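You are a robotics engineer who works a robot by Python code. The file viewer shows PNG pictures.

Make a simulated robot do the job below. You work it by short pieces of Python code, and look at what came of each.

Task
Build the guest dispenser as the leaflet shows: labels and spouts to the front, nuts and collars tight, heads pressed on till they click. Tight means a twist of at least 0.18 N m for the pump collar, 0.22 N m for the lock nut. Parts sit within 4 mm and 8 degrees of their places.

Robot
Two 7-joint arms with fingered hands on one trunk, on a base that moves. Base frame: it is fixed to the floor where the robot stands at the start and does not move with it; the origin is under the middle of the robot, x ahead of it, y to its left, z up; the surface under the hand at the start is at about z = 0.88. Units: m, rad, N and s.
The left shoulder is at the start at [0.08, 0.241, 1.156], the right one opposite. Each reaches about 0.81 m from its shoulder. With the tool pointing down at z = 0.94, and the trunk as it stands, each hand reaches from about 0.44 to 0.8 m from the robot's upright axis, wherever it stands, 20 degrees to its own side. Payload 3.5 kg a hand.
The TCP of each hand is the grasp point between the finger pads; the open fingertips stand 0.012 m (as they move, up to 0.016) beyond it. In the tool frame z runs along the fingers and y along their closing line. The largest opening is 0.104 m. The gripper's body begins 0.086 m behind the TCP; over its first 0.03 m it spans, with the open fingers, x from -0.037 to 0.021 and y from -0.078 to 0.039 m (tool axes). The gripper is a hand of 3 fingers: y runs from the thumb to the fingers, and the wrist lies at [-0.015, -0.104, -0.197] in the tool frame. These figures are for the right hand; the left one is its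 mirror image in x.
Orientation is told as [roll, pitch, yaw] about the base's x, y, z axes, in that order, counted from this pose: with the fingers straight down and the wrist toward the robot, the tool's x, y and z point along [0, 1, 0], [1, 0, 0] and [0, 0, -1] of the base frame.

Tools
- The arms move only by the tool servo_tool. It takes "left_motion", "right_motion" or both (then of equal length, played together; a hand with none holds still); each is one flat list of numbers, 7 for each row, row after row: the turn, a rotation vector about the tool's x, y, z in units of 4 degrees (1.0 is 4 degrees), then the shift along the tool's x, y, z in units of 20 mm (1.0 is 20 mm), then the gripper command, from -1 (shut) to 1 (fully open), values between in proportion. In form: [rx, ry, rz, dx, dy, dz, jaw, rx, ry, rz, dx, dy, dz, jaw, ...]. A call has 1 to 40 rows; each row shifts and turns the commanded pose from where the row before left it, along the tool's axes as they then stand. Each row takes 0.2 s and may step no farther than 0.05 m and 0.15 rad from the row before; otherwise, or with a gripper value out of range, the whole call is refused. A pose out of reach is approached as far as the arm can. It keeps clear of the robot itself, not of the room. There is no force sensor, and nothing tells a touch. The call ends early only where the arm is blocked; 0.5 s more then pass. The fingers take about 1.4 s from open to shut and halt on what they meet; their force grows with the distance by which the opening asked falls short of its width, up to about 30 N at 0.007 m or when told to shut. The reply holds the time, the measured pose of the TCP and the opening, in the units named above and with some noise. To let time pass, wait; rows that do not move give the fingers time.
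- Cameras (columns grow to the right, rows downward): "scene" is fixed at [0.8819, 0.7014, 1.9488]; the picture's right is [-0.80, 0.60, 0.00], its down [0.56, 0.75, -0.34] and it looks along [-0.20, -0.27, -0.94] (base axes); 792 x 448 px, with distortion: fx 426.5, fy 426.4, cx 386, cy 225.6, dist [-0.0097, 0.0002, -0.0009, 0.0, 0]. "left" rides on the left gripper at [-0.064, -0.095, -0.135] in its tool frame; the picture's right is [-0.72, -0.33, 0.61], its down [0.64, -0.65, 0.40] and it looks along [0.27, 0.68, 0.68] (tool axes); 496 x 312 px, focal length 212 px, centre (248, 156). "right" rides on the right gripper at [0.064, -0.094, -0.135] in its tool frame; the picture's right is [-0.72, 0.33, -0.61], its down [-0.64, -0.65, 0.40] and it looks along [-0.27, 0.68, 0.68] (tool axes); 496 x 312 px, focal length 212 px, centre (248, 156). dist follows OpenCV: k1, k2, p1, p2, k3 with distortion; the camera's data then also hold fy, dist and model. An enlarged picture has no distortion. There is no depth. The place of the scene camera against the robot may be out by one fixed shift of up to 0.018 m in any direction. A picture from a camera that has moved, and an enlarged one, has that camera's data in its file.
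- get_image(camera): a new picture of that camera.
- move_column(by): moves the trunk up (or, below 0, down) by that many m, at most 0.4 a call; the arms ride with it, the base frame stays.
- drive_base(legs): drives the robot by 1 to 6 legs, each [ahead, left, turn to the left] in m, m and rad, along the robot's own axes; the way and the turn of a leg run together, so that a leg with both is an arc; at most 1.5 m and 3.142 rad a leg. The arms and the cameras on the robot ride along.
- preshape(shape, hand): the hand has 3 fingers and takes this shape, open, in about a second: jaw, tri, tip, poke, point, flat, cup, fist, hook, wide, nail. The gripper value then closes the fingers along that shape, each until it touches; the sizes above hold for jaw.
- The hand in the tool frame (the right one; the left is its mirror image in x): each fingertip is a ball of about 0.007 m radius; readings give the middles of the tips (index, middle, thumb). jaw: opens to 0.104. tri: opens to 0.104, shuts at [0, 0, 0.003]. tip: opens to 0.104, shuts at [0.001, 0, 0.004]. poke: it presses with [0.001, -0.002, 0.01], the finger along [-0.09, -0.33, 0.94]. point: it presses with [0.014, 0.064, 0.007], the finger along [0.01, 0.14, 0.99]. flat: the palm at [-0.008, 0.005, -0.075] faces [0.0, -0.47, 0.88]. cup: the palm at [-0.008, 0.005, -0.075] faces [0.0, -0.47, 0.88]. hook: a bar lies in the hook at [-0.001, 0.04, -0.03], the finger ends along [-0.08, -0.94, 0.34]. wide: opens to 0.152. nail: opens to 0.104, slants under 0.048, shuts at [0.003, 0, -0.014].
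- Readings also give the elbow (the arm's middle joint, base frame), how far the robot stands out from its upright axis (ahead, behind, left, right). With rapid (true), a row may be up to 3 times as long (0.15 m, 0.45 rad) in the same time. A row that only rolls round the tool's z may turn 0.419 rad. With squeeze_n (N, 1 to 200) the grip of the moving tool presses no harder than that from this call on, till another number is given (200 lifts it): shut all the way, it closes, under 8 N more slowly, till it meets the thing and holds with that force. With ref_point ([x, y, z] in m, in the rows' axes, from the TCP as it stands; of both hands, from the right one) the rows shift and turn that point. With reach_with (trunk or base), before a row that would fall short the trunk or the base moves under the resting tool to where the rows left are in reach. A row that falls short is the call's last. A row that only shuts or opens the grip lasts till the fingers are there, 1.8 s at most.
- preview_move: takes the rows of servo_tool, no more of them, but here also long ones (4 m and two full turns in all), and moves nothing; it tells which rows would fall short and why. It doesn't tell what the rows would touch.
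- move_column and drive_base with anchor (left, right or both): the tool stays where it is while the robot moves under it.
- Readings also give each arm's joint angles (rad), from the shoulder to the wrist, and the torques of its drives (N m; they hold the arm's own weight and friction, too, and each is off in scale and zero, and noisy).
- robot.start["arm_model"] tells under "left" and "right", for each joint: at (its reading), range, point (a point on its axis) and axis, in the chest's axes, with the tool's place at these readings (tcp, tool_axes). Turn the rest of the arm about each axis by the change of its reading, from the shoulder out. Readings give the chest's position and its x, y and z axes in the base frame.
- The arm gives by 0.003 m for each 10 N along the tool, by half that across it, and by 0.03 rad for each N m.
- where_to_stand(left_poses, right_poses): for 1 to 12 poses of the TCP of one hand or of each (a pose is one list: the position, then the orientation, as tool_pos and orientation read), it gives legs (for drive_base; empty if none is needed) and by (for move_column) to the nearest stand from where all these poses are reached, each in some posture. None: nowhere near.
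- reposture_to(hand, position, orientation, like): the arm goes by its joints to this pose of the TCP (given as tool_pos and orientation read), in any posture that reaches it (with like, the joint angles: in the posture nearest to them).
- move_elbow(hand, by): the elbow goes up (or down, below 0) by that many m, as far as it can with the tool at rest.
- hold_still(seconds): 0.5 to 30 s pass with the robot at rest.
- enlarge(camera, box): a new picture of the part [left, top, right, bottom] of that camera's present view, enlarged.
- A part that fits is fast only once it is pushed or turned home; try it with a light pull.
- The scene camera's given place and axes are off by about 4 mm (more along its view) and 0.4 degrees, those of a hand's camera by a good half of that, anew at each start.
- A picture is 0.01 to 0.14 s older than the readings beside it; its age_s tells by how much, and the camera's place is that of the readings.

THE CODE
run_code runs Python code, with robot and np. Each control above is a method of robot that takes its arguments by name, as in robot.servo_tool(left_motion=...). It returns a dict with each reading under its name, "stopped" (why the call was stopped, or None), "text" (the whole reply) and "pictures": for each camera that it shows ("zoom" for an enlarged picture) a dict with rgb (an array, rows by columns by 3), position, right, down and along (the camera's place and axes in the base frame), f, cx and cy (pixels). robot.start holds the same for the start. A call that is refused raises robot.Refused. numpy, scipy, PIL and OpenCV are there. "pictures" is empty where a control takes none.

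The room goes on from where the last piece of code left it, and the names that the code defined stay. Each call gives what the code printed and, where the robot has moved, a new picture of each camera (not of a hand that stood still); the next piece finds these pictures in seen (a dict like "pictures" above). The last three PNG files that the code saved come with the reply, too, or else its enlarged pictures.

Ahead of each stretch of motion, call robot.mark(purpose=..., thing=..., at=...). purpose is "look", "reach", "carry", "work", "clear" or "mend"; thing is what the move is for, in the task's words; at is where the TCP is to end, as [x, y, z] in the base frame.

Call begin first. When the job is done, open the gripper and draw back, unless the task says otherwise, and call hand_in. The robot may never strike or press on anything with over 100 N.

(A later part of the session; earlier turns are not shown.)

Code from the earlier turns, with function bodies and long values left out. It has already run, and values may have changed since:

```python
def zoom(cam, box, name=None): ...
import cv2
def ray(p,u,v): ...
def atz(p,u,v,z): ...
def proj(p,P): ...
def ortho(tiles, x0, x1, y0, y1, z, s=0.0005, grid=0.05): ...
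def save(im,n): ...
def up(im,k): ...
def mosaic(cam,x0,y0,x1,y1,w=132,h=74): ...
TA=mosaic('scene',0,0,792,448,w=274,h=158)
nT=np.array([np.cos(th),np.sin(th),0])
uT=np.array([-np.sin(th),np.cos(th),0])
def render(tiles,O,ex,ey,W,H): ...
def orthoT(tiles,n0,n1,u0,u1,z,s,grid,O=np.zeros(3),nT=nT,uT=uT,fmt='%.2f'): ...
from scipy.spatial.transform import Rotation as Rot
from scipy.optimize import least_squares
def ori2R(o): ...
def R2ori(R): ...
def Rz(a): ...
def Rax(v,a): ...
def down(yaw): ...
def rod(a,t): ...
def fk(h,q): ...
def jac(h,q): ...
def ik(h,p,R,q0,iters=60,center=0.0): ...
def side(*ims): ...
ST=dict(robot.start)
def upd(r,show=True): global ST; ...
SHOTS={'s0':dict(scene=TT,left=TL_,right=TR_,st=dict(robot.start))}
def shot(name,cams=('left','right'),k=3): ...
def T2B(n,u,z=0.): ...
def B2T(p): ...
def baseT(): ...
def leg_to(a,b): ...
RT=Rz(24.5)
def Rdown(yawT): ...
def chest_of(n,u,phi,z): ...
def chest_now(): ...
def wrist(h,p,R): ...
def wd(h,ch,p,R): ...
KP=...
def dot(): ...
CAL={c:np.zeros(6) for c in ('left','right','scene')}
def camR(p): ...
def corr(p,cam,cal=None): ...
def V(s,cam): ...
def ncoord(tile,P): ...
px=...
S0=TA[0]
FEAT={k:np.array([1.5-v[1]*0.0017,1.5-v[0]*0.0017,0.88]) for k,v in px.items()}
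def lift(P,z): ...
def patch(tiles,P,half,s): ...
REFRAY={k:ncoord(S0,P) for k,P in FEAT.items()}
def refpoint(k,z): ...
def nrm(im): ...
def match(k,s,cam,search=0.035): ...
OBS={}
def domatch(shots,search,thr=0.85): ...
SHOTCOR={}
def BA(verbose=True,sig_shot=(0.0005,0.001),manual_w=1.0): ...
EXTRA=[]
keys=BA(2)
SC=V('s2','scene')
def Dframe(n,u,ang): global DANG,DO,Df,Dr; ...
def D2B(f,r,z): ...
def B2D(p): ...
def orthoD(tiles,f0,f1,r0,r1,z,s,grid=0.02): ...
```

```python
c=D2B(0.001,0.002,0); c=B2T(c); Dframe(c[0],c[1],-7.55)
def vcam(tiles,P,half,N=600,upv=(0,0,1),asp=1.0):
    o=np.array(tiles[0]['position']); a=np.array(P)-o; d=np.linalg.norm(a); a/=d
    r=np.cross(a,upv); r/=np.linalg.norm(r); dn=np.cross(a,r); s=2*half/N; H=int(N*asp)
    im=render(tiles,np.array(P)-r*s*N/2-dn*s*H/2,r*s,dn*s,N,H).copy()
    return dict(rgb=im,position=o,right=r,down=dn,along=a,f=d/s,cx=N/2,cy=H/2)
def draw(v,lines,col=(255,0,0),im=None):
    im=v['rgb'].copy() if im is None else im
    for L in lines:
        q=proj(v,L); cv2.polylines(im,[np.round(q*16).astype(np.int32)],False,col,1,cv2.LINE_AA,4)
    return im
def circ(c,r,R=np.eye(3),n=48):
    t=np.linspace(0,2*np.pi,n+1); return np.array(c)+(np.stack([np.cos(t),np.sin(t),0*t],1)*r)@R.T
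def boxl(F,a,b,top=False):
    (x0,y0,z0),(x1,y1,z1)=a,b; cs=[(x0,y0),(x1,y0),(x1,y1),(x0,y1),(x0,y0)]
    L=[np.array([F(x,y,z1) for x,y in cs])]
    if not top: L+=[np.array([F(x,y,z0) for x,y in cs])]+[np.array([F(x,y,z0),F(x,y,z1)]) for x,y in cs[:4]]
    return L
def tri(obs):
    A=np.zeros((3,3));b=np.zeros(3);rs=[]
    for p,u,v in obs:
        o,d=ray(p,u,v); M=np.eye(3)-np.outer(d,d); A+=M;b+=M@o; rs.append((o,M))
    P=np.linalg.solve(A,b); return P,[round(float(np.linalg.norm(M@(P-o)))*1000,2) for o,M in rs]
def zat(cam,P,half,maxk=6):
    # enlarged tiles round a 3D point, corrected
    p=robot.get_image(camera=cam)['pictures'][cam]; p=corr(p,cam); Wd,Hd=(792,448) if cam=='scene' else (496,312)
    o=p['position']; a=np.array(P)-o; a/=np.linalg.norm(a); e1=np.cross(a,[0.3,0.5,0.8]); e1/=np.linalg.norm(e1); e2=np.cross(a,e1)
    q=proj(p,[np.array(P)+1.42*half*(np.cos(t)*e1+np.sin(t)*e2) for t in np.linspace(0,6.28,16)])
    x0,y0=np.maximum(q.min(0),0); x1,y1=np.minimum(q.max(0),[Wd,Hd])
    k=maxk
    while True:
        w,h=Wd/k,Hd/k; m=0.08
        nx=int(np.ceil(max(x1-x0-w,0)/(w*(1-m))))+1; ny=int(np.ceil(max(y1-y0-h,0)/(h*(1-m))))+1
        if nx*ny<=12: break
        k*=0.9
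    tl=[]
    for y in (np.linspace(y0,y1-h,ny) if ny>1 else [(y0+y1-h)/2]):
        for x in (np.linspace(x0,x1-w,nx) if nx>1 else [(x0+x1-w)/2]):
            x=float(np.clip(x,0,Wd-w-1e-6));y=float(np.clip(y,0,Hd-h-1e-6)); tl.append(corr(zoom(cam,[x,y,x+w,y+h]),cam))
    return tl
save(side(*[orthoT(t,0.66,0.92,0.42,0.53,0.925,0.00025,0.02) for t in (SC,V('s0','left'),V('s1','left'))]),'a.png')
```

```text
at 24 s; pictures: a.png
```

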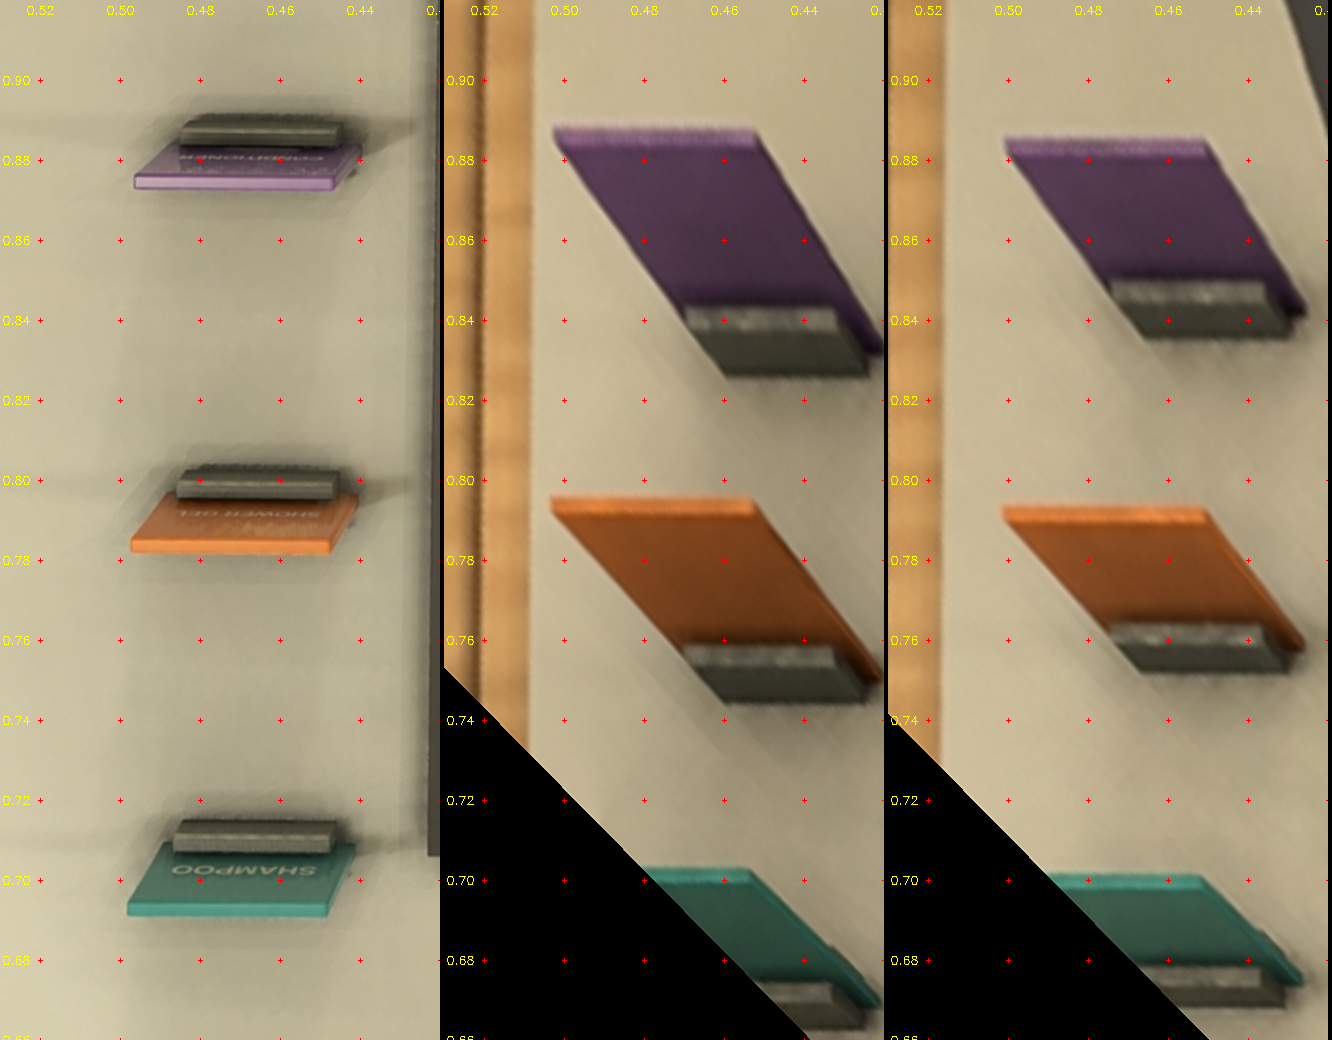

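```python
from scipy.spatial.transform import Slerp
def pose(h): return np.array(ST[h+'_tool_pos']),ori2R(ST[h+'_orientation'])
CMD={h:pose(h) for h in ('left','right')}; GR={'left':1.0,'right':1.0}
def gw(w): return float(np.clip(2*w/0.104-1,-1,1))
def rv(Ra,Rb): return Rot.from_matrix(Ra.T@Rb).as_rotvec()
def plan(h,wps,v=0.045,w=0.14,blend=0.04,start=None,ease=True):
    # wps: (p,R,grip or None[,speed]) ; returns list of (p,R,g)
    p0,R_0=CMD[h] if start is None else start
    P=[np.array(p0)];Rs=[R_0];G=[GR[h]];Vs=[]
    for wp in wps:
        P.append(np.array(wp[0],float) if wp[0] is not None else P[-1]);Rs.append(wp[1] if wp[1] is not None else Rs[-1]);G.append(wp[2] if len(wp)>2 and wp[2] is not None else G[-1]);Vs.append(wp[3] if len(wp)>3 else v)
    N=len(P)-1; K=200; s=np.linspace(0,N,N*K+1); i=np.minimum(s.astype(int),N-1); fr=s-i
    P=np.array(P); pp=P[i]+(P[i+1]-P[i])*fr[:,None]
    for j in range(1,N):
        l0=np.linalg.norm(P[j]-P[j-1]);l1=np.linalg.norm(P[j+1]-P[j])
        if l0<1e-4 or l1<1e-4: continue
        b=min(blend,0.45*l0,0.45*l1); a0=b/l0;a1=b/l1
        m=(s>j-a0)&(s<j+a1); t=np.where(s[m]<j,0.5*(s[m]-j+a0)/a0,0.5+0.5*(s[m]-j)/a1)[:,None]
        pp[m]=(1-t)**2*(P[j]+(P[j-1]-P[j])*a0)+2*t*(1-t)*P[j]+t*t*(P[j]+(P[j+1]-P[j])*a1)
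    sl=Slerp(np.arange(N+1),Rot.from_matrix(np.array(Rs))); rr=sl(s)
    dl=np.linalg.norm(np.diff(pp,axis=0),axis=1); da=(rr[:-1].inv()*rr[1:]).magnitude()
    dt=np.maximum(np.maximum(dl/np.array(Vs)[i[:-1]],da/w),1e-7)
    if ease:
        acc=0.5  # fraction of full speed gained per row
        prog=np.maximum(dl/0.045,da/0.14)+1e-9; sp=prog/dt; cs=np.cumsum(prog)
        sp=np.minimum(sp,np.sqrt(2*acc*(cs-prog/2))); sp=np.minimum(sp,np.sqrt(2*acc*(cs[-1]-cs+prog/2)))
        for k in range(len(sp)-2,-1,-1): sp[k]=min(sp[k],np.sqrt(sp[k+1]**2+2*acc*prog[k]))
        for k in range(1,len(sp)): sp[k]=min(sp[k],np.sqrt(sp[k-1]**2+2*acc*prog[k]))
        dt=prog/sp
    tt=np.r_[0,np.cumsum(dt)]; n=max(1,int(np.ceil(tt[-1]-1e-6))); ss=np.interp(np.linspace(0,tt[-1],n+1)[1:],tt,s); ss[-1]=N
    return [(np.array([np.interp(x,s,pp[:,k]) for k in range(3)]),sl(x).as_matrix(),float(np.interp(x,np.arange(N+1),G))) for x in ss]
def torows(h,seq,start=None):
    p,R=CMD[h] if start is None else start; rows=[]
    for p2,R2,g in seq:
        rows+=list(np.degrees(rv(R,R2))/4)+list(R.T@(p2-p)/0.02)+[g]; p,R=p2,R2
    return [float(round(x,6)) for x in rows]
def brief(h):
    p,R=pose(h); pc,Rc=CMD[h]; o=np.degrees(R2ori(RT.T@R))
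    print('t',ST['time_s'],h,'T',B2T(p).round(4),'D',B2D(p).round(4),'oriT',o.round(1),'w',ST[h+'_grip_width'],'| err mm',(B2T(p-pc)*1000).round(1),'deg',np.degrees(Rc@rv(Rc,R)).round(2),'\n   q',ST[h+'_joint angles'],'tq',ST[h+'_joint torques'],'el',B2T(ST[h+'_elbow']).round(2),'chest z',ST['chest position'][2],'stopped:',ST['stopped'])
def run(h,seq,show=True,**kw):
    for k in range(0,len(seq),40):
        part=seq[k:k+40]
        r=upd(robot.servo_tool(**{h+'_motion':torows(h,part)},**kw),False)
        CMD[h]=part[-1][:2]; GR[h]=part[-1][2]
        if r['stopped']:
            print('STOPPED',r['stopped']); brief(h); CMD[h]=pose(h); raise RuntimeError('stopped')
    if show: brief(h)
    return r
def prev(h,seq,start=None):
    r=robot.preview_move(**{h+'_motion':torows(h,seq[:40],start)}); print(len(seq),'rows:',r['text'][:600]); return r
def grip(h,g,show=True,**kw): return run(h,[(*CMD[h],g)],show,**kw)
def mark(purpose,thing,at): robot.mark(purpose=purpose,thing=thing,at=[float(round(x,4)) for x in at])
def ikw(h,p,R,q0,center=0.2):
    ch=chest_now(); q,e=ik(h,ch[1].T@(p-ch[0]),ch[1].T@R,q0,iters=100,center=center); return q,e,B2T(ch[0]+ch[1]@fk(h,q)[2][3])
TAG={'teal':(0.6955,0.472),'orange':(0.7857,0.4712),'purple':(0.876,0.4705)}
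q0=np.array([1.0,1.0,-0.8,1.6,0.8,-1.0,0.0])
for k in [(0.85,0.44,1.12,180)]+KP:
    q,e,el=ikw('right',T2B(*k[:3]),Rdown(k[3]),q0); print(k,q.round(2),round(e,4),el.round(2))
```

```text
(0.85, 0.44, 1.12, 180) [ 1.12  2.18 -1.08  2.12  1.42 -0.92  0.74] 0.0 [1.2  0.58 1.35]
(0.69, 0.478, 0.92, 180) [ 0.34  1.49 -0.64  1.22  1.36 -0.56  0.43] 0.0 [1.05 0.53 1.22]
(0.875, 0.478, 0.92, 180) [ 0.8   2.01 -1.59  2.02  0.33 -0.37  1.68] 0.0 [1.14 0.57 1.33]
(0.925, 0.085, 0.925, 173) [ 0.61  0.65 -0.84  2.16  0.18 -1.96  1.51] 0.0 [1.03 0.36 1.05]
(0.905, -0.067, 0.925, 173) [ 0.83  0.18 -0.88  1.59  0.02 -1.89  1.41] 0.0 [1.04 0.2  1.05]
(0.84, 0.413, 0.895, 270) [ 0.5   1.59 -1.05  1.28  2.58 -0.99 -1.82] 0.0 [1.06 0.54 1.24]
(0.88, 0.012, 1.0, 173) [ 1.34  0.63 -1.37  1.91  0.7  -1.86  1.81] 0.0 [0.95 0.29 1.18]
(0.713, 0.257, 0.895, 220) [ 0.6   1.15 -0.64  1.36  1.3  -0.77 -0.11] 0.0 [1.02 0.47 1.15]
(0.9, 0.147, 1.01, 140) [ 1.63  0.9  -1.71  2.15  1.08 -1.97  2.47] 0.0 [0.95 0.37 1.25]
(0.9, 0.147, 1.01, 225) [ 0.71  1.36 -0.73  2.31  0.96 -1.11  0.74] 0.0 [1.03 0.5  1.2 ]
(0.9, 0.147, 1.01, 310) [ 1.01  1.11 -0.87  1.69  1.92 -1.48 -1.22] 0.0 [0.99 0.44 1.18]
(0.865, -0.12, 1.01, 160) [ 1.2   0.   -0.93  1.17  0.17 -1.97  1.56] 0.0 [1.02 0.12 1.14]
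(0.865, -0.12, 1.01, 240) [ 1.24  0.46 -1.09  1.5   0.9  -1.22  0.43] 0.0 [0.96 0.25 1.15]
(0.865, -0.12, 1.01, 330) [ 1.56 -0.07 -0.94  0.06  1.53 -1.72 -1.89] 0.0232 [1.01 0.09 1.24]
(0.875, 0.334, 0.9, 270) [ 0.6   1.64 -1.12  1.64  2.42 -0.75 -1.55] 0.0 [1.07 0.54 1.26]
(0.955, 0.003, 0.9, 173) [ 0.43  0.16 -0.66  1.94 -0.32 -1.94  1.18] 0.0 [1.12 0.25 0.98]
at 24 s; pictures: none, as the robot has not moved
```

```python
pT=T2B(0.80,0.45,1.10); RT0=Rdown(180)
q1,e,el=ikw('right',pT,RT0,np.array([0.9,1.9,-0.9,1.8,1.4,-0.9,0.6]),center=0.0); print(q1.round(2),e,el)
qa=np.array(ST['right_joint angles']); ch=chest_now()
for t in np.linspace(0,1,11):
    p,R,pts,_=fk('right',qa+(q1-qa)*t); print(round(t,1),B2T(ch[0]+ch[1]@p).round(3),'wr',B2T(ch[0]+ch[1]@pts[5]).round(2),'el',B2T(ch[0]+ch[1]@pts[3]).round(2))
```

```text
[ 0.93  2.07 -1.02  1.92  1.44 -0.81  0.69] 3.363358814101653e-07 [1.1584816  0.57044867 1.3487451 ]
0.0 [ 1.024 -0.185  1.206] wr [ 1.1  -0.12  1.4 ] el [1.   0.14 1.36]
0.1 [ 1.049 -0.178  1.19 ] wr [ 1.03 -0.08  1.39] el [0.97 0.19 1.33]
0.2 [ 1.051 -0.171  1.219] wr [ 0.96 -0.03  1.36] el [0.95 0.24 1.3 ]
0.3 [ 1.006 -0.156  1.269] wr [0.9  0.03 1.33] el [0.94 0.3  1.27]
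0.4 [ 0.916 -0.118  1.304] wr [0.86 0.1  1.3 ] el [0.95 0.36 1.25]
0.5 [ 0.808 -0.048  1.305] wr [0.84 0.17 1.27] el [0.97 0.42 1.23]
0.6 [0.717 0.054 1.27 ] wr [0.83 0.25 1.26] el [1.   0.47 1.23]
0.7 [0.669 0.172 1.212] wr [0.84 0.32 1.25] el [1.03 0.51 1.24]
0.8 [0.673 0.289 1.154] wr [0.85 0.38 1.25] el [1.08 0.55 1.27]
0.9 [0.722 0.386 1.113] wr [0.88 0.43 1.27] el [1.12 0.57 1.31]
1.0 [0.8  0.45 1.1 ] wr [0.9  0.47 1.3 ] el [1.16 0.57 1.35]
at 24 s; pictures: none, as the robot has not moved
```

```python
mark('reach','teal tag',pT)
r=upd(robot.reposture_to(hand='right',position=[float(x) for x in pT],orientation=[float(x) for x in R2ori(RT0)],like=[float(x) for x in q1]),False)
CMD['right']=(pT,RT0); brief('right')
d=shot('s5',('right',))
save(orthoT(V('s5','right'),0.66,0.92,0.2,0.53,0.932,0.0003,0.02),'a.png')
```

```text
t 28.1 right T [0.8    0.4511 1.1001] D [-0.1391  0.4307  1.1001] oriT [ 1.000e-01 -1.000e-01  1.799e+02] w 0.1034 | err mm [-0.   1.1  0.1] deg [-0.08  0.03 -0.06] 
   q [0.927, 2.066, -1.018, 1.922, 1.436, -0.812, 0.693] tq [2.57, 11.82, 5.18, -1.66, -0.16, 0.45, 0.02] el [1.16 0.57 1.35] chest z 1.258 stopped: None
at 28 s; pictures: scene, right, a.png
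```

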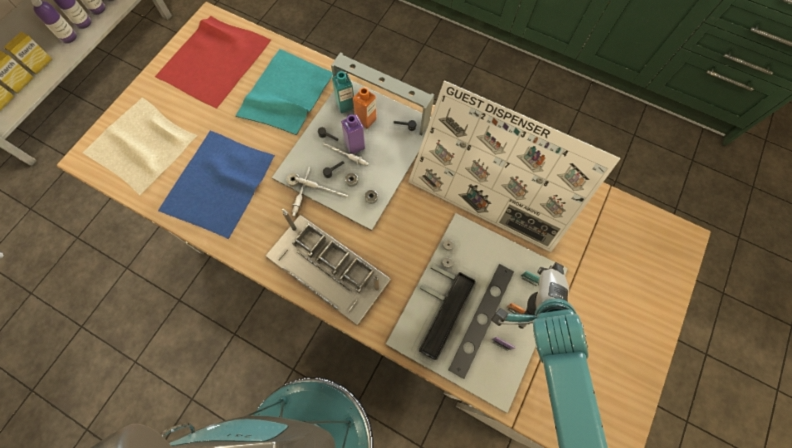

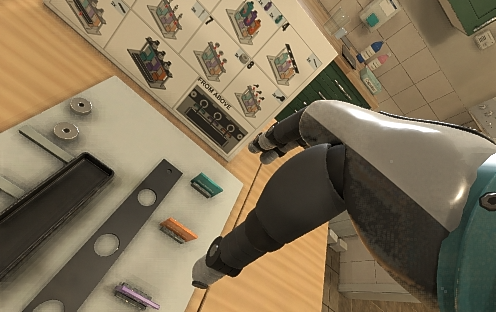

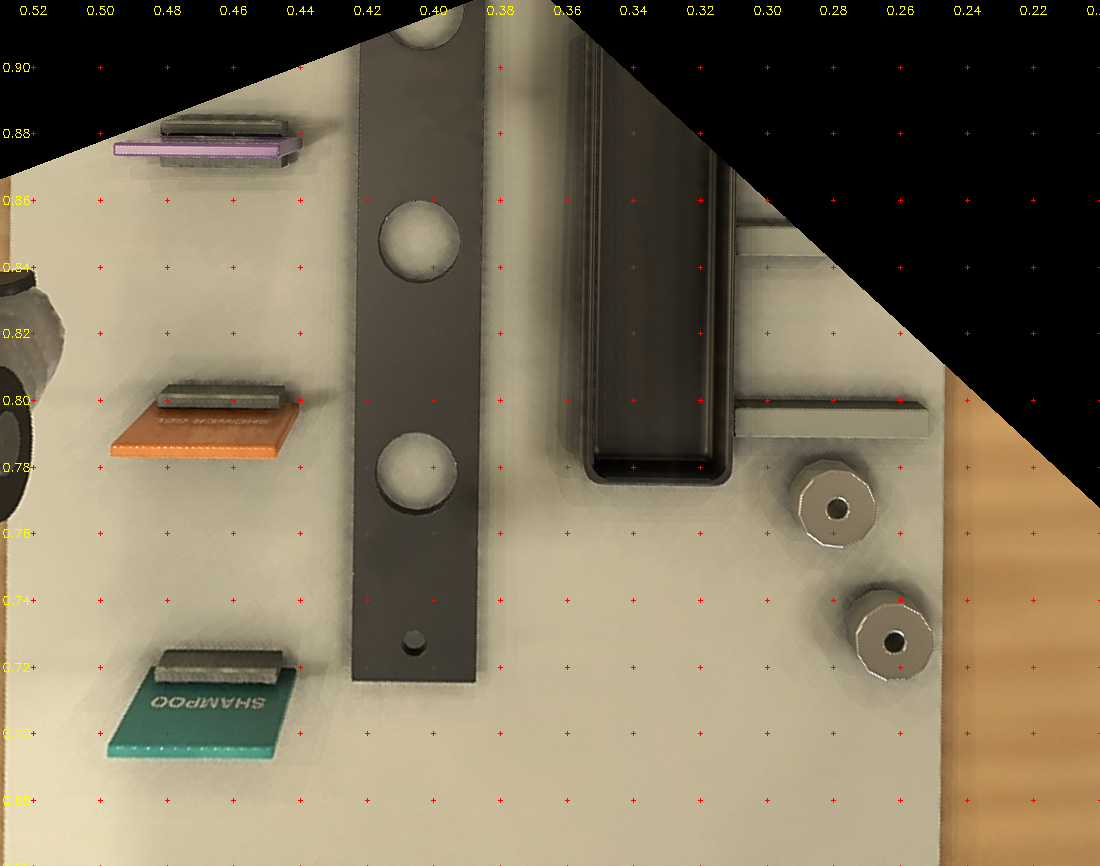

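```python
TAG={'teal':(0.6948,0.4727),'orange':(0.7852,0.4718),'purple':(0.8754,0.471)}
h='right'; pg=T2B(*TAG['teal'],0.930)
mark('reach','teal tag',pg)
seq=plan(h,[(pg+[0,0,0.045],Rdown(180),gw(0.028)),(pg,None,None,0.025)],blend=0.025)
prev(h,seq); run(h,seq)
print(ST['right_fingertips'])
def tips(h):
    p,R=pose(h); return [p+R@np.array(t) for t in ST[h+'_fingertips']]
def sph(v,c,r):
    a=np.array(c)-v['position']; a/=np.linalg.norm(a); e1=np.cross(a,[0.3,0.5,0.8]); e1/=np.linalg.norm(e1); return circ(c,r,np.array([e1,np.cross(a,e1),a]).T)
tl=zat(h,pg-[0,0,0.01],0.045); v=vcam(tl,pg-[0,0,0.01],0.045,800)
n_,u_=TAG['teal']
save(draw(v,[sph(v,t,0.007) for t in tips(h)]+boxl(T2B,(n_-0.0016,u_-0.025,0.889),(n_+0.0016,u_+0.025,0.932))),'a.png')
```

```text
8 rows: every row is in reach
right fingertips at the last pose, as now bent (base frame): [[0.386, 0.689, 0.927], [0.378, 0.704, 0.926], [0.49, 0.743, 0.928]]
t 30.1 right T [0.6958 0.4726 0.9287] D [-0.2451  0.4383  0.9287] oriT [-1.000e-01 -1.000e-01 -1.799e+02] w 0.0264 | err mm [ 1.  -0.1 -1.3] deg [0.03 0.08 0.06] 
   q [0.773, 1.546, -1.124, 1.283, 1.358, -0.541, 0.508] tq [5.66, 15.37, 4.81, -0.96, -0.18, 0.63, 0.07] el [1.05 0.53 1.24] chest z 1.258 stopped: None
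[[0.0058, 0.0153, 0.0016], [-0.0108, 0.0178, 0.0031], [0.0006, -0.0138, 0.0023]]
at 30 s; pictures: scene, right, a.png
```

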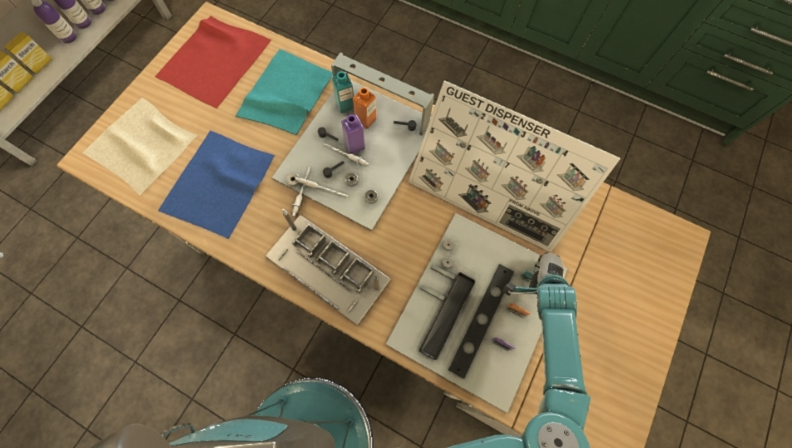

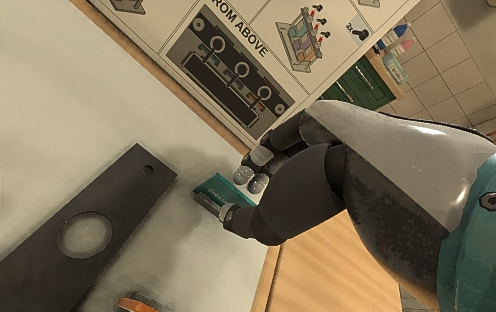

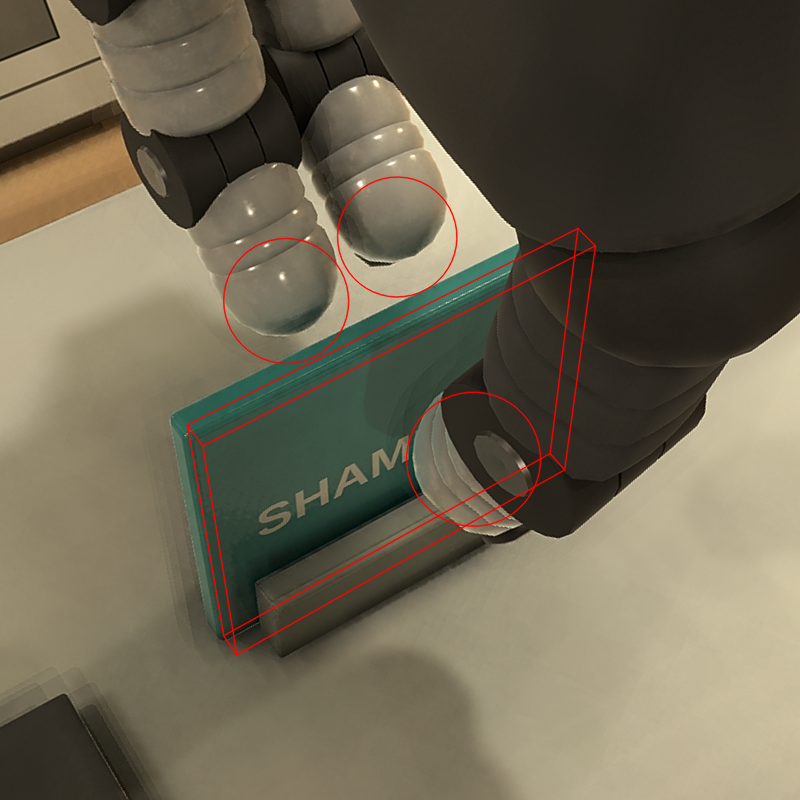

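```python
print(ST['pictures']['right']['position'] if 'right' in ST['pictures'] else None, seen['right']['position'])
r=robot.get_image(camera='right'); print(r['text']); print(r['pictures']['right']['position'], r['taken'])
# camera mount in the tool frame from earlier shots
for s in ('s0','s1','s2','s3','s4','s5'):
    st=SHOTS[s]['st']; t=SHOTS[s]['right'][0]; p=np.array(st['right_tool_pos']);R=ori2R(st['right_orientation'])
    print(s,(R.T@(t['position']-p)).round(4),(R.T@camR(t)).round(4).ravel())
t=r['pictures']['right']; p,R=pose('right'); print((R.T@(t['position']-p)).round(4),(R.T@camR(t)).round(4).ravel())
print(ST['text'])
```

```text
None [0.5486 0.6991 1.0642]
taken
[0.5486 0.6991 1.0642] 
s0 [ 0.066  -0.0943 -0.136 ] [-0.7179 -0.6417 -0.2698  0.3266 -0.6528  0.6835 -0.6147  0.4026  0.6782]
s1 [ 0.0662 -0.0932 -0.1358] [-0.7174 -0.6423 -0.2698  0.3269 -0.6523  0.6839 -0.6152  0.4024  0.6779]
s2 [ 0.0652 -0.0946 -0.1356] [-0.7196 -0.6406 -0.2678  0.3271 -0.653   0.6831 -0.6125  0.404   0.6794]
s3 [ 0.0646 -0.0961 -0.1346] [-0.7198 -0.6397 -0.2694  0.3232 -0.6523  0.6856 -0.6143  0.4065  0.6763]
s4 [ 0.0658 -0.0965 -0.137 ] [-0.7192 -0.6407 -0.2689  0.3249 -0.6522  0.6849 -0.6142  0.4051  0.6772]
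s5 [ 0.0639 -0.0954 -0.1354] [-0.7191 -0.6406 -0.2693  0.3263 -0.6534  0.6831 -0.6135  0.4033  0.6789]
[ 0.0639 -0.0931 -0.1357] [-0.7202 -0.6399 -0.2679  0.3268 -0.6536  0.6826 -0.612   0.404   0.6799]
time_s: 30.1
left_tool_pos: [1.3465, 0.1389, 1.2105]
left_orientation: [0.002, 0.002, -2.139]
left_grip_width: 0.1034
left_shape: jaw
left_fingertips: [[-0.0055, 0.058, 0.003], [0.0113, 0.0586, 0.0039], [-0.0003, -0.0592, 0.002]]
left_joint angles: [0.974, 1.335, -0.209, 2.101, 1.389, -1.717, 0.569]
left_joint torques: [6.44, 8.46, 6.28, -0.68, -0.31, 0.34, 0.03]
left_elbow: [1.6146, 0.3009, 1.2327]
right_tool_pos: [0.4372, 0.7186, 0.9287]
right_orientation: [-0.001, -0.001, -2.713]
right_grip_width: 0.0264
right_shape: jaw
right_fingertips: [[0.0058, 0.0153, 0.0016], [-0.0108, 0.0178, 0.0031], [0.0006, -0.0138, 0.0023]]
right_joint angles: [0.773, 1.546, -1.124, 1.283, 1.358, -0.541, 0.508]
right_joint torques: [5.66, 15.37, 4.81, -0.96, -0.18, 0.63, 0.07]
right_elbow: [0.7386, 0.9198, 1.2389]
right joints allow a turn about the tool's z of: [1.745, 0.0]
trunk travel left (down, up): [-0.353, 0.401]
robot x, y, heading: [1.2381, 0.693, -2.145]
stands out: [0.486, 0.24, 0.604, 0.735]
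chest position: [1.2209, 0.6687, 1.258]
chest axes: [[-0.5382, -0.8381, -0.0894], [0.8414, -0.5404, 0.0], [-0.0483, -0.0752, 0.996]]
at 30 s; pictures: none, as the robot has not moved
```

```python
d=shot('s6',('right',))
def addfeat(k,P,half=0.01):
    FEAT[k]=np.array(P); REFRAY[k]=ncoord(corr(S0,'scene'),P); HALF[k]=half
HALF={}
def match(k,s,cam,search=0.035):
    big=k[0] in 'btrcTm' and k not in('col1','col2','col3','bP','bO','bT','barh') and not k.startswith('bp')
    half=0.02 if big else (0.012 if k[:3] in('col','nut','bar','bp1','bp2','bp3','bp4') else 0.011); sc=0.0005
    if k in HALF: half=HALF[k]; big=False; sc=0.00025
    Pr=refpoint(k,FEAT[k][2])
    tl=[corr(t,'scene') for t in (TA if (big and k[0]!='m') else SHOTS['s2']['scene'])]
    ref=patch(tl,Pr,half,sc)
    tv=V(s,cam); im=patch(tv,FEAT[k],half+search,sc)
    if (im.sum(2)==0).mean()>0.5: return None
    res=cv2.matchTemplate(nrm(im),nrm(ref),cv2.TM_CCOEFF_NORMED); _,mx,_,(i,j)=cv2.minMaxLoc(res)
    if i in(0,res.shape[1]-1) or j in (0,res.shape[0]-1): return None
    di=0.5*(res[j,i-1]-res[j,i+1])/(res[j,i-1]-2*res[j,i]+res[j,i+1]); dj=0.5*(res[j-1,i]-res[j+1,i])/(res[j-1,i]-2*res[j,i]+res[j+1,i])
    P=FEAT[k]+np.array([search-(j+dj)*sc,search-(i+di)*sc,0])
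    if (im[j:j+ref.shape[0],i:i+ref.shape[1]].sum(2)==0).mean()>0.02: return None
    return mx,ncoord(tv[0],P),P
HALF['barh']=0.018
addfeat('H2',T2B(0.842,0.4065,0.892),0.018); addfeat('Hc1',T2B(0.695,0.4275,0.892),0.007); addfeat('Hc2',T2B(0.695,0.3855,0.892),0.007)
addfeat('N1',T2B(0.754,0.268,0.903),0.009); addfeat('N2',T2B(0.71,0.25,0.903),0.009)
domatch(['s0','s1','s5','s6'],0.006,0.85); keys=BA(2)
for k in keys:
    if k[0] in 'HNm' or k=='barh': print(k,B2T(FEAT[k]).round(4),sum(1 for o in OBS if o[2]==k))
tl=V('s6','right'); v=vcam(tl,pg-[0,0,0.01],0.045,700)
def tipsC(h):
    p,R=CMD[h]; return [p+R@np.array(t) for t in ST[h+'_fingertips']]
save(draw(v,[sph(v,t,0.007) for t in tipsC(h)]+boxl(T2B,(n_-0.0016,u_-0.025,0.889),(n_+0.0016,u_+0.025,0.932))),'a.png')
for s in ('s5','s6'): print(B2T(SHOTS[s]['right'][0]['position']).round(4))
```

```text
s0 left b2(0.99 -1 +1) barh(0.93 +0 +0) H2(0.90 +0 +1) Hc1(0.94 +0 +0) Hc2(0.98 +0 -0)
s0 right b1(0.99 +0 -1) b2(0.99 +0 -0) b3(0.99 -0 -1) t2(0.96 -0 -0) t3(0.96 +1 -1) c2(0.91 +0 -0) mB1(0.86 +0 +0) col1(0.86 -0 -0) bP(0.94 -0 +0) bO(0.86 -0 -0) p3t(0.87 +0 -0)
s1 left b2(0.99 +0 -1) b3(0.98 +0 -0) t2(0.94 -0 -2) mB2(0.87 -1 -0) col1(0.89 -0 -0) col2(0.91 -0 -0) bP(0.88 -0 -0) barh(0.93 +0 -0) Hc1(0.95 +0 +0) Hc2(0.98 +1 -0) N2(0.87 +2 +0)
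s1 right b1(0.98 +2 -1) b2(0.99 +2 -0) b3(0.99 +2 -1) t2(0.95 +1 -0) t3(0.98 +1 -1) mB1(0.89 +2 -0) mB2(0.86 +0 -1) col1(0.91 +1 -0) col2(0.92 +1 -0) bP(0.95 +1 -0) bT(0.93 +1 -0) p3t(0.88 +2 -0)
s5 right barh(0.98 -1 +1) H2(0.99 -1 +1) Hc1(0.99 -2 +1) Hc2(0.98 -2 +1) N1(0.88 -2 +0) N2(0.89 -2 +1)
s6 right barh(0.94 -2 -0) Hc1(0.95 -3 -0) Hc2(0.98 -3 -1)
left [-2.4  1.9  1.1 -4.3  0.4  1.7] sd [1.2 0.9 1.3 1.  1.  1. ]
right [ 1.9  1.7  1.2 -1.5  2.4 -1.2] sd [1.1 0.9 1.2 0.9 0.9 0.8]
scene [ -1.6 -13.9  -2.1   4.    3.3   4.3] sd [1.4 1.5 1.9 1.1 1.1 0.7]
rms mm 0.24 0.14
big []
('s0', 'left') [-0.1 -0.1 -0.   0.3 -0.1 -0.1]
('s0', 'right') [-0.1 -0.  -0.1 -0.  -0.5  0.2]
('s1', 'left') [-0.   0.1  0.2 -0.2 -0.2  0.3]
('s1', 'right') [-0.2  0.6 -0.4 -0.8 -0.7 -0. ]
('s2', 'left') [-0.1 -0.3  0.3 -0.   0.1  0.1]
('s2', 'right') [ 0.4 -0.2  0.1  0.4  1.1 -0.4]
('s3', 'left') [ 0.3  0.2 -0.1 -0.9  0.6 -0.1]
('s3', 'right') [ 0.2 -0.3  0.   0.3  0.3 -0.3]
('s4', 'left') [-0.2  0.1 -0.3  0.7 -0.3 -0.2]
('s4', 'right') [ 0.  -0.1  0.5 -0.3  0.3  0.5]
('s5', 'right') [-0.2 -0.4 -0.   0.7 -0.4 -0. ]
('s6', 'right') [-0.   0.5 -0.  -0.4 -0.  -0.2]
H2 [0.8413 0.4074 0.8923] 2
Hc1 [0.6941 0.4279 0.8928] 4
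Hc2 [0.6942 0.3858 0.8927] 4
N1 [0.7536 0.2687 0.9044] 1
N2 [0.7098 0.2507 0.9046] 2
barh [0.7635 0.4073 0.8921] 5
mB1 [ 0.7634 -0.2669  0.89  ] 3
mB2 [0.7665 0.0514 0.89  ] 3
[0.8954 0.3872 1.2355]
[0.7891 0.4087 1.0642]
at 30 s; pictures: a.png
```

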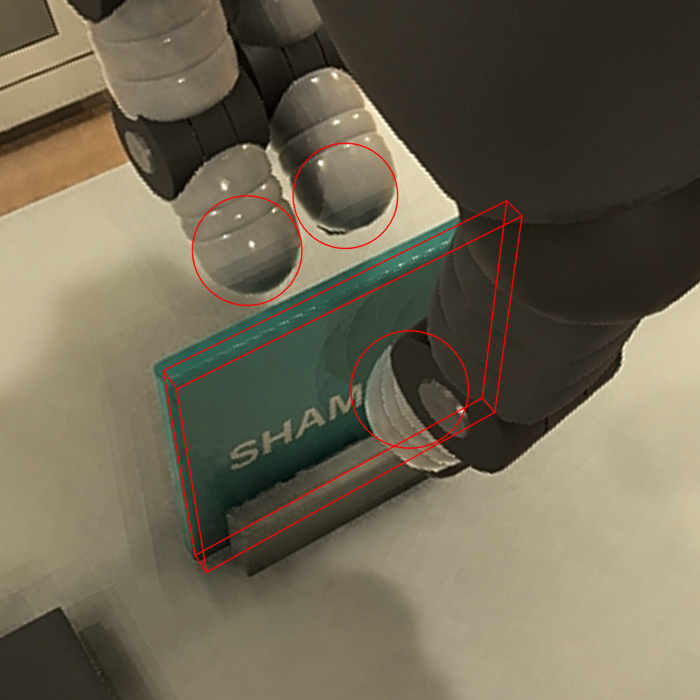

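```python
mark('carry','teal tag',D2B(0.031,-0.078,0.934))
grip(h,-1,squeeze_n=14); print(ST['right_fingertips'])
YD=180+DANG
seq=plan(h,[(pg+[0,0,0.075],None,None,0.04),(D2B(0.09,0.20,1.005),Rdown(YD+2),None),(D2B(0.085,-0.03,1.005),Rdown(YD),None),(D2B(0.035,-0.078,0.995),None,None),(D2B(0.032,-0.078,0.972),None,None,0.02)],blend=0.045)
prev(h,seq)
```

```text
t 31.7 right T [0.6955 0.4728 0.9287] D [-0.2455  0.4384  0.9287] oriT [-1.000e-01 -1.000e-01 -1.799e+02] w 0.0017 | err mm [ 0.7  0.1 -1.3] deg [0.03 0.08 0.06] 
   q [0.773, 1.548, -1.124, 1.283, 1.358, -0.539, 0.508] tq [5.59, 14.75, 4.77, -1.42, -0.05, 0.54, -0.01] el [1.05 0.53 1.24] chest z 1.258 stopped: None
[[0.0063, 0.0052, 0.0038], [-0.0116, 0.0059, 0.0038], [0.0, -0.0091, 0.0022]]
20 rows: right hand would fall short: row 10, 11, 12 (row 10: joint 4 at its end (1 is at the shoulder); short by 0.045 m and 0.017 rad; another posture of the arm reaches the last pose; with reach_with the robot looks for a place from which the rows are in reach)
right fingertips at the last pose, as now bent (base frame): [[0.85, 0.298, 0.968], [0.844, 0.314, 0.968], [0.861, 0.308, 0.97]]
at 32 s; pictures: scene, right
```

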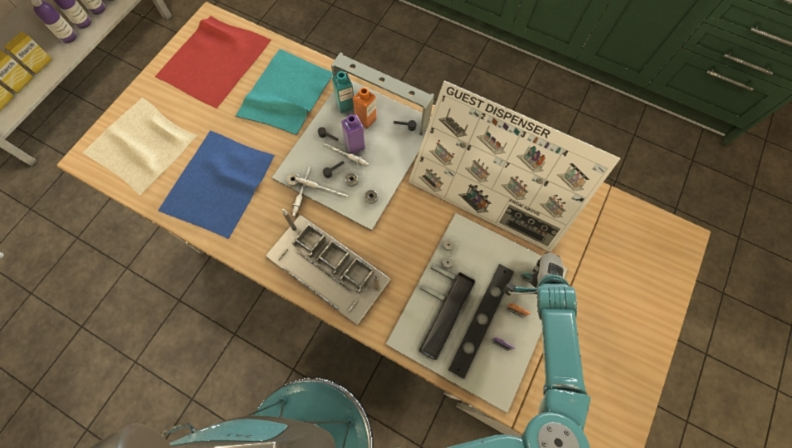

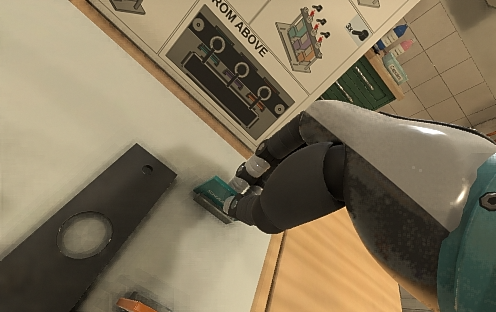

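```python
def handsph(h,w=0.02):
    t=w/2+0.007; S=[]
    def chain(pts,rs,n=3):
        for (a,ra),(b,rb) in zip(zip(pts,rs),zip(pts[1:],rs[1:])):
            for s in np.linspace(0,1,n+1): S.append(np.r_[np.array(a)+(np.array(b)-np.array(a))*s,ra+(rb-ra)*s])
    for x0,x1 in((0.006,0.010),(-0.011,-0.015)):
        chain([(x0,t,0.004),(x0,0.017+0.8*t,-0.012),(x1,0.028+0.55*t,-0.04),(x1,0.028,-0.085)],[0.0072,0.009,0.011,0.013])
    chain([(0,-t,0.003),(0,-0.014-0.75*t,-0.014),(0,-0.025-0.45*t,-0.045),(0,-0.044,-0.095)],[0.0072,0.010,0.014,0.022])
    chain([(-0.008,0.012,-0.095),(-0.012,-0.04,-0.12),(-0.015,-0.071,-0.153),(-0.015,-0.104,-0.197)],[0.029,0.036,0.042,0.055])
    chain([(0.066,-0.097,-0.14),(0.03,-0.1,-0.17)],[0.022,0.012])
    S=np.array(S)
    if h=='left': S[:,0]*=-1
    return S
def sdbox(P,O,R,lo,hi):
    q=(P-O)@R; d=np.maximum(np.array(lo)-q,q-np.array(hi)); return np.linalg.norm(np.maximum(d,0),axis=1)+np.minimum(d.max(1),0)
def sdcyl(P,c,r,z0,z1):
    d=np.stack([np.linalg.norm(P[:,:2]-c[:2],axis=1)-r,np.maximum(z0-P[:,2],P[:,2]-z1)],1); return np.linalg.norm(np.maximum(d,0),axis=1)+np.minimum(d.max(1),0)
RD=lambda: np.array([Df,Dr,[0,0,1]]).T
Z3=np.zeros(3)
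WORLD={'table':lambda P:sdbox(P,Z3,RT,(0.325,-0.825,0.84),(1.025,0.85,0.889)),
 'plate':lambda P:sdbox(P,DO,RD(),(-0.04,-0.15,0.88),(0.102,0.15,0.892)),
 'wells':lambda P:sdbox(P,DO,RD(),(-0.028,-0.106,0.88),(0.028,0.106,0.922)),
 'postR':lambda P:sdcyl(P,D2B(0,0.134,0),0.006,0.88,1.035),'postL':lambda P:sdcyl(P,D2B(0,-0.134,0),0.006,0.88,1.035),
 'leaflet':lambda P:sdbox(P,T2B(0.60,0,0.884),RT@Rot.from_euler('y',-28.5,degrees=True).as_matrix(),(-0.01,0.06,0),(0.002,0.50,0.315)),
 'rack':lambda P:sdbox(P,Z3,RT,(0.40,-0.26,1.012),(0.445,0.04,1.024)),'rackleg':lambda P:sdbox(P,Z3,RT,(0.40,0.026,0.88),(0.445,0.04,1.024)),'rackleg2':lambda P:sdbox(P,Z3,RT,(0.40,-0.26,0.88),(0.445,-0.24,1.024))}
for k,(n_,u_) in TAG.items(): WORLD['tag'+k]=(lambda P,n_=n_,u_=u_:sdbox(P,T2B(n_,u_,0),RT,(-0.006,-0.025,0.88),(0.006,0.025,0.932)))
for k,(n_,u_) in {'P':(0.570,-0.113),'O':(0.485,-0.12),'T':(0.4645,-0.205)}.items(): WORLD['bot'+k]=(lambda P,n_=n_,u_=u_:np.minimum(sdcyl(P,T2B(n_,u_,0),0.03,0.88,1.0),sdcyl(P,T2B(n_,u_,0),0.013,0.88,1.026)))
def clear(h,seq,w=None,load=None,skip=(),lim=0.03,start=None,ch=None):
    full=[(*(CMD[h] if start is None else start),GR[h])]+list(seq); best={}; wds=[]; ch=chest_now() if ch is None else ch
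    for i in range(len(full)-1):
        for s in (0.25,0.5,0.75,1.0):
            p=full[i][0]+(full[i+1][0]-full[i][0])*s; R=full[i][1]@Rot.from_rotvec(rv(full[i][1],full[i+1][1])*s).as_matrix()
            S=handsph(h,w if w is not None else (full[i+1][2]+1)*0.052); nh=len(S)
            if load is not None: S=np.vstack([S,load])
            P=p+S[:,:3]@R.T
            for k,f in WORLD.items():
                if k in skip: continue
                d=f(P)-S[:,3]; j=d.argmin()
                if k not in best or d[j]<best[k][0]: best[k]=(d[j],i+1,'load' if j>=nh else 'z%.2f'%S[j,2])
        wds.append(wd(h,ch,p,R))
    print('clear:',{k:(round(v[0]*1000),v[1],v[2]) for k,v in best.items() if v[0]<lim},'wrist dist %.2f..%.2f'%(min(wds),max(wds)),'rows',len(seq))
LTAG=np.array([[x,0,z,0.003] for x in(-0.024,0,0.024) for z in (0.01,0.037)])
del WORLD['tagteal']
seq=plan(h,[(pg+[0,0,0.07],None,None,0.04),(D2B(-0.10,0.11,1.0),Rdown(YD+2),None),(D2B(0.032,-0.078,0.995),Rdown(YD),None),(D2B(0.032,-0.078,0.972),None,None,0.02)],blend=0.045)
clear(h,seq,load=LTAG); prev(h,seq)
```

```text
clear: {'table': (4, 1, 'load'), 'wells': (11, 18, 'load'), 'postL': (28, 18, 'z-0.07')} wrist dist 0.38..0.50 rows 18
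18 rows: every row is in reach
right fingertips at the last pose, as now bent (base frame): [[0.85, 0.298, 0.968], [0.844, 0.314, 0.968], [0.862, 0.308, 0.97]]
at 32 s; pictures: scene
```

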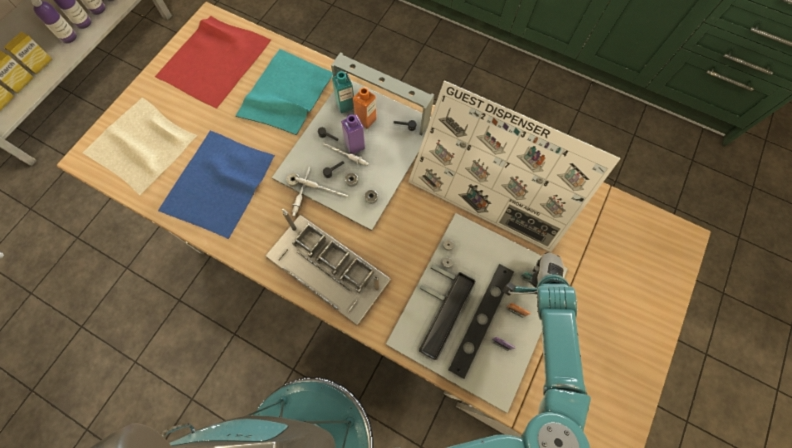

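```python
tl0=zat(h,pg-[0,0,0.015],0.04); CM0=CMD[h]
run(h,seq); print(ST['right_fingertips'])
pc=CMD[h][0]
tl=zat(h,pc-[0,0,0.035],0.06)
def slotlines(r0):
    L=boxl(D2B,(-0.0275,r0-0.0275,0.892),(0.0275,r0+0.0275,0.922),True)+boxl(D2B,(-0.024,r0-0.024,0.892),(0.024,r0+0.024,0.922),True)
    return L
def T_(h,P=None):
    p,R=CMD[h] if P is None else P
    return lambda x,y,z: p+R@np.array([x,y,z])
v=vcam(tl,pc-[0,0,0.035],0.06,1000)
im=draw(v,slotlines(-0.078),(0,255,0)); im=draw(v,boxl(T_(h),(-0.025,-0.0026,-0.002),(0.025,0.0006,0.041)),im=im)
save(im,'a.png')
print((CMD[h][1].T@(seen['right']['position']-pc)).round(4) if False else '', (CMD[h][1].T@(robot.get_image(camera=h)['pictures'][h]['position']-pc)).round(4))
```

```text
t 35.7 right T [ 0.9025 -0.0772  0.972 ] D [ 0.032  -0.0796  0.972 ] oriT [2.000e-01 1.000e-01 1.727e+02] w 0.0013 | err mm [-0.2 -1.6  0. ] deg [-0.15 -0.11  0.22] 
   q [1.166, 0.293, -1.204, 1.609, 0.442, -1.916, 1.693] tq [13.11, -0.98, 4.44, 2.91, -0.45, 0.1, 0.05] el [0.98 0.2  1.13] chest z 1.2575 stopped: None
[[0.0063, 0.0052, 0.0038], [-0.0108, 0.0048, 0.0038], [0.0004, -0.0091, 0.0019]]
 [ 0.0638 -0.0955 -0.1363]
at 36 s; pictures: scene, right, a.png
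```

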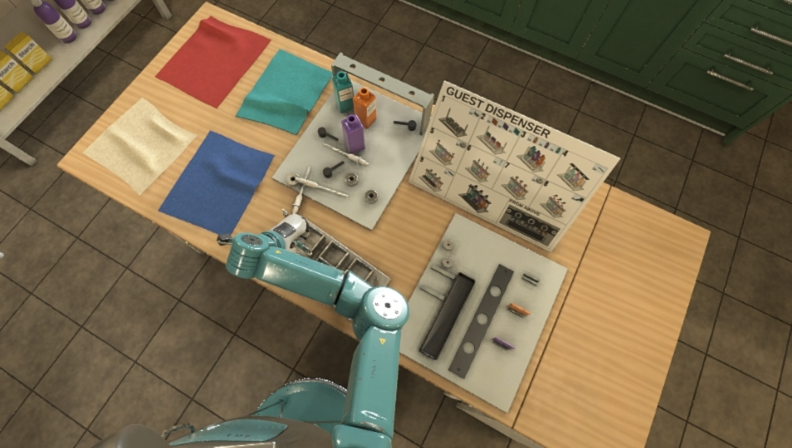

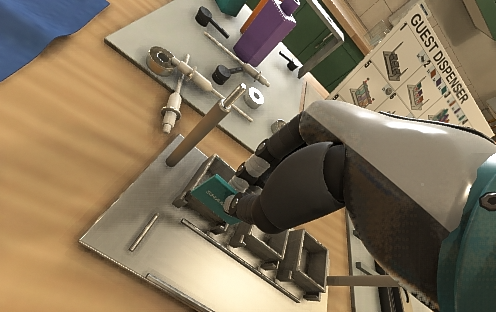

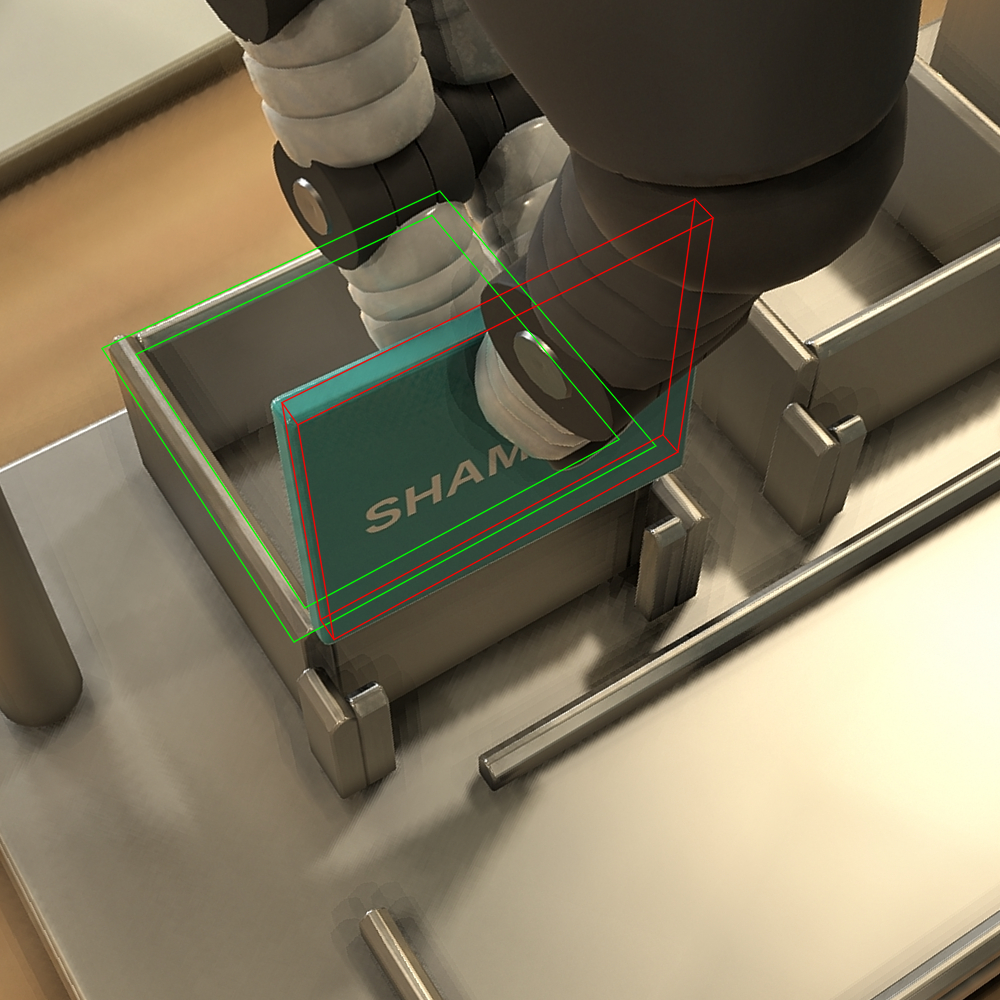

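```python
d=shot('s7',('right',)); SC=V('s2','scene')
tlw=zat(h,D2B(0.03,-0.06,0.905),0.065)
rows=[]
for z in (0.892,0.912,0.922):
    rows.append(side(orthoD(tlw,0.012,0.052,-0.115,-0.015,z,0.000125,0.01),orthoD(SC,0.012,0.052,-0.115,-0.015,z,0.000125,0.01)))
save(np.vstack(rows),'a.png')
```

```text
at 36 s; pictures: a.png
```

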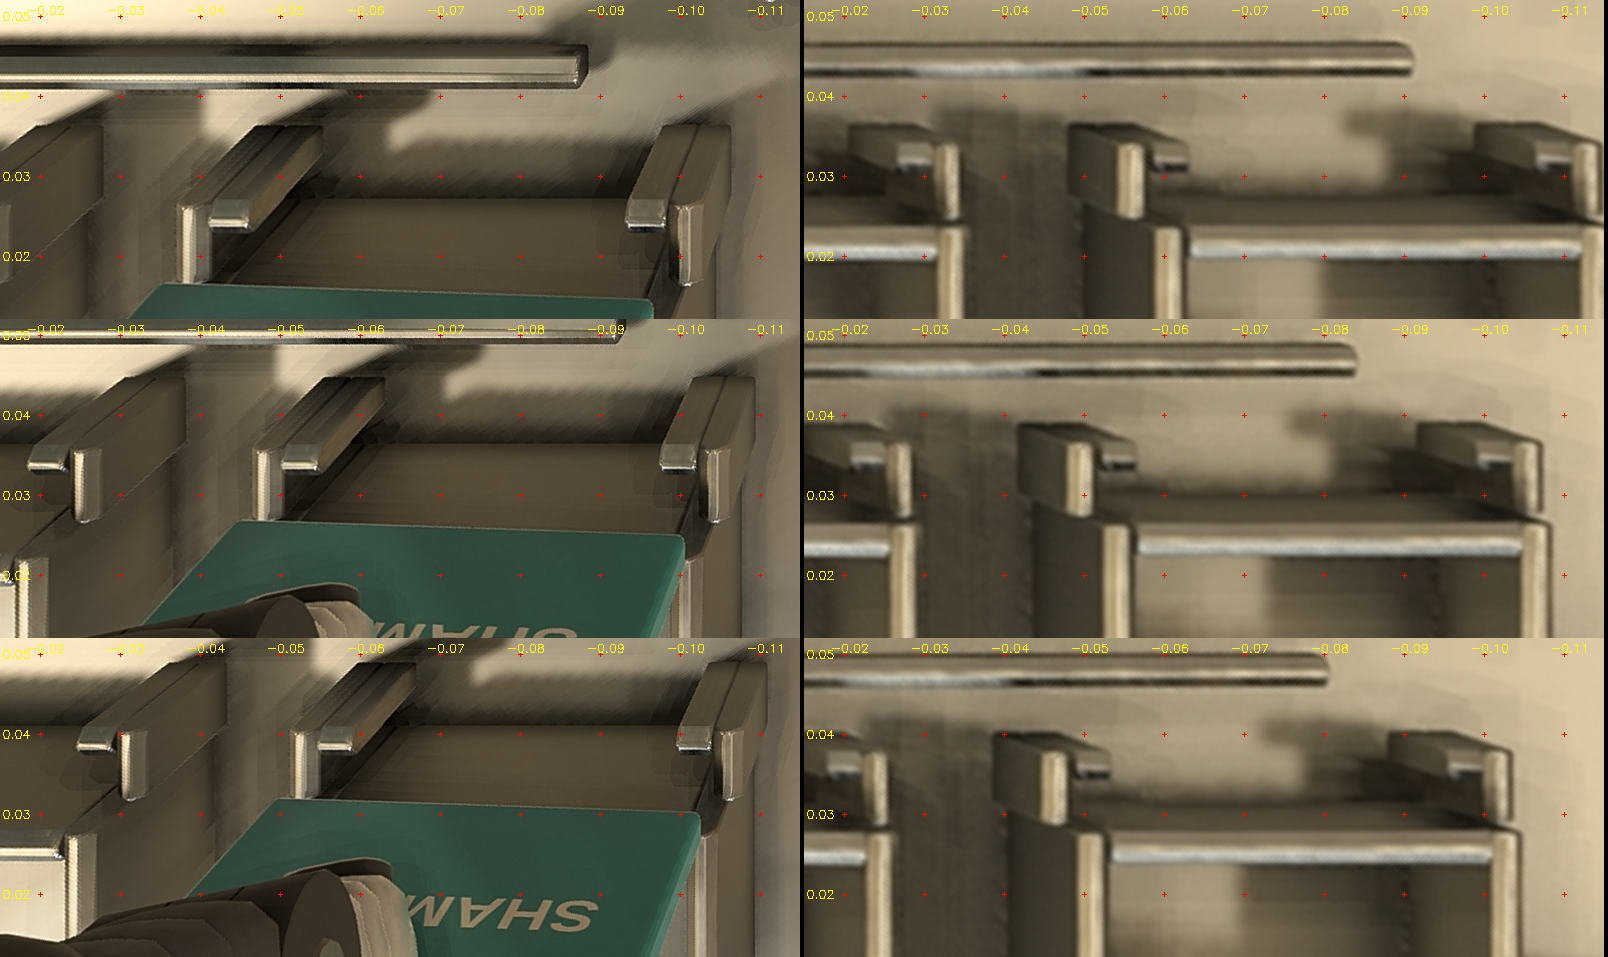

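```python
tl0v=vcam(tl0,CM0[0]-[0,0,0.015],0.04,800)
def toolview(tiles,cm,c,half,N):
    p,R=cm; return vcam(tiles,p+R@np.array(c),half,N,upv=-R[:,2])
v0=toolview(tl0,CM0,(0,0,0.018),0.036,720); v1=toolview(tl,CMD[h],(0,0,0.018),0.036,720)
save(side(v0['rgb'],v1['rgb']),'a.png')
```

```text
at 36 s; pictures: a.png
```

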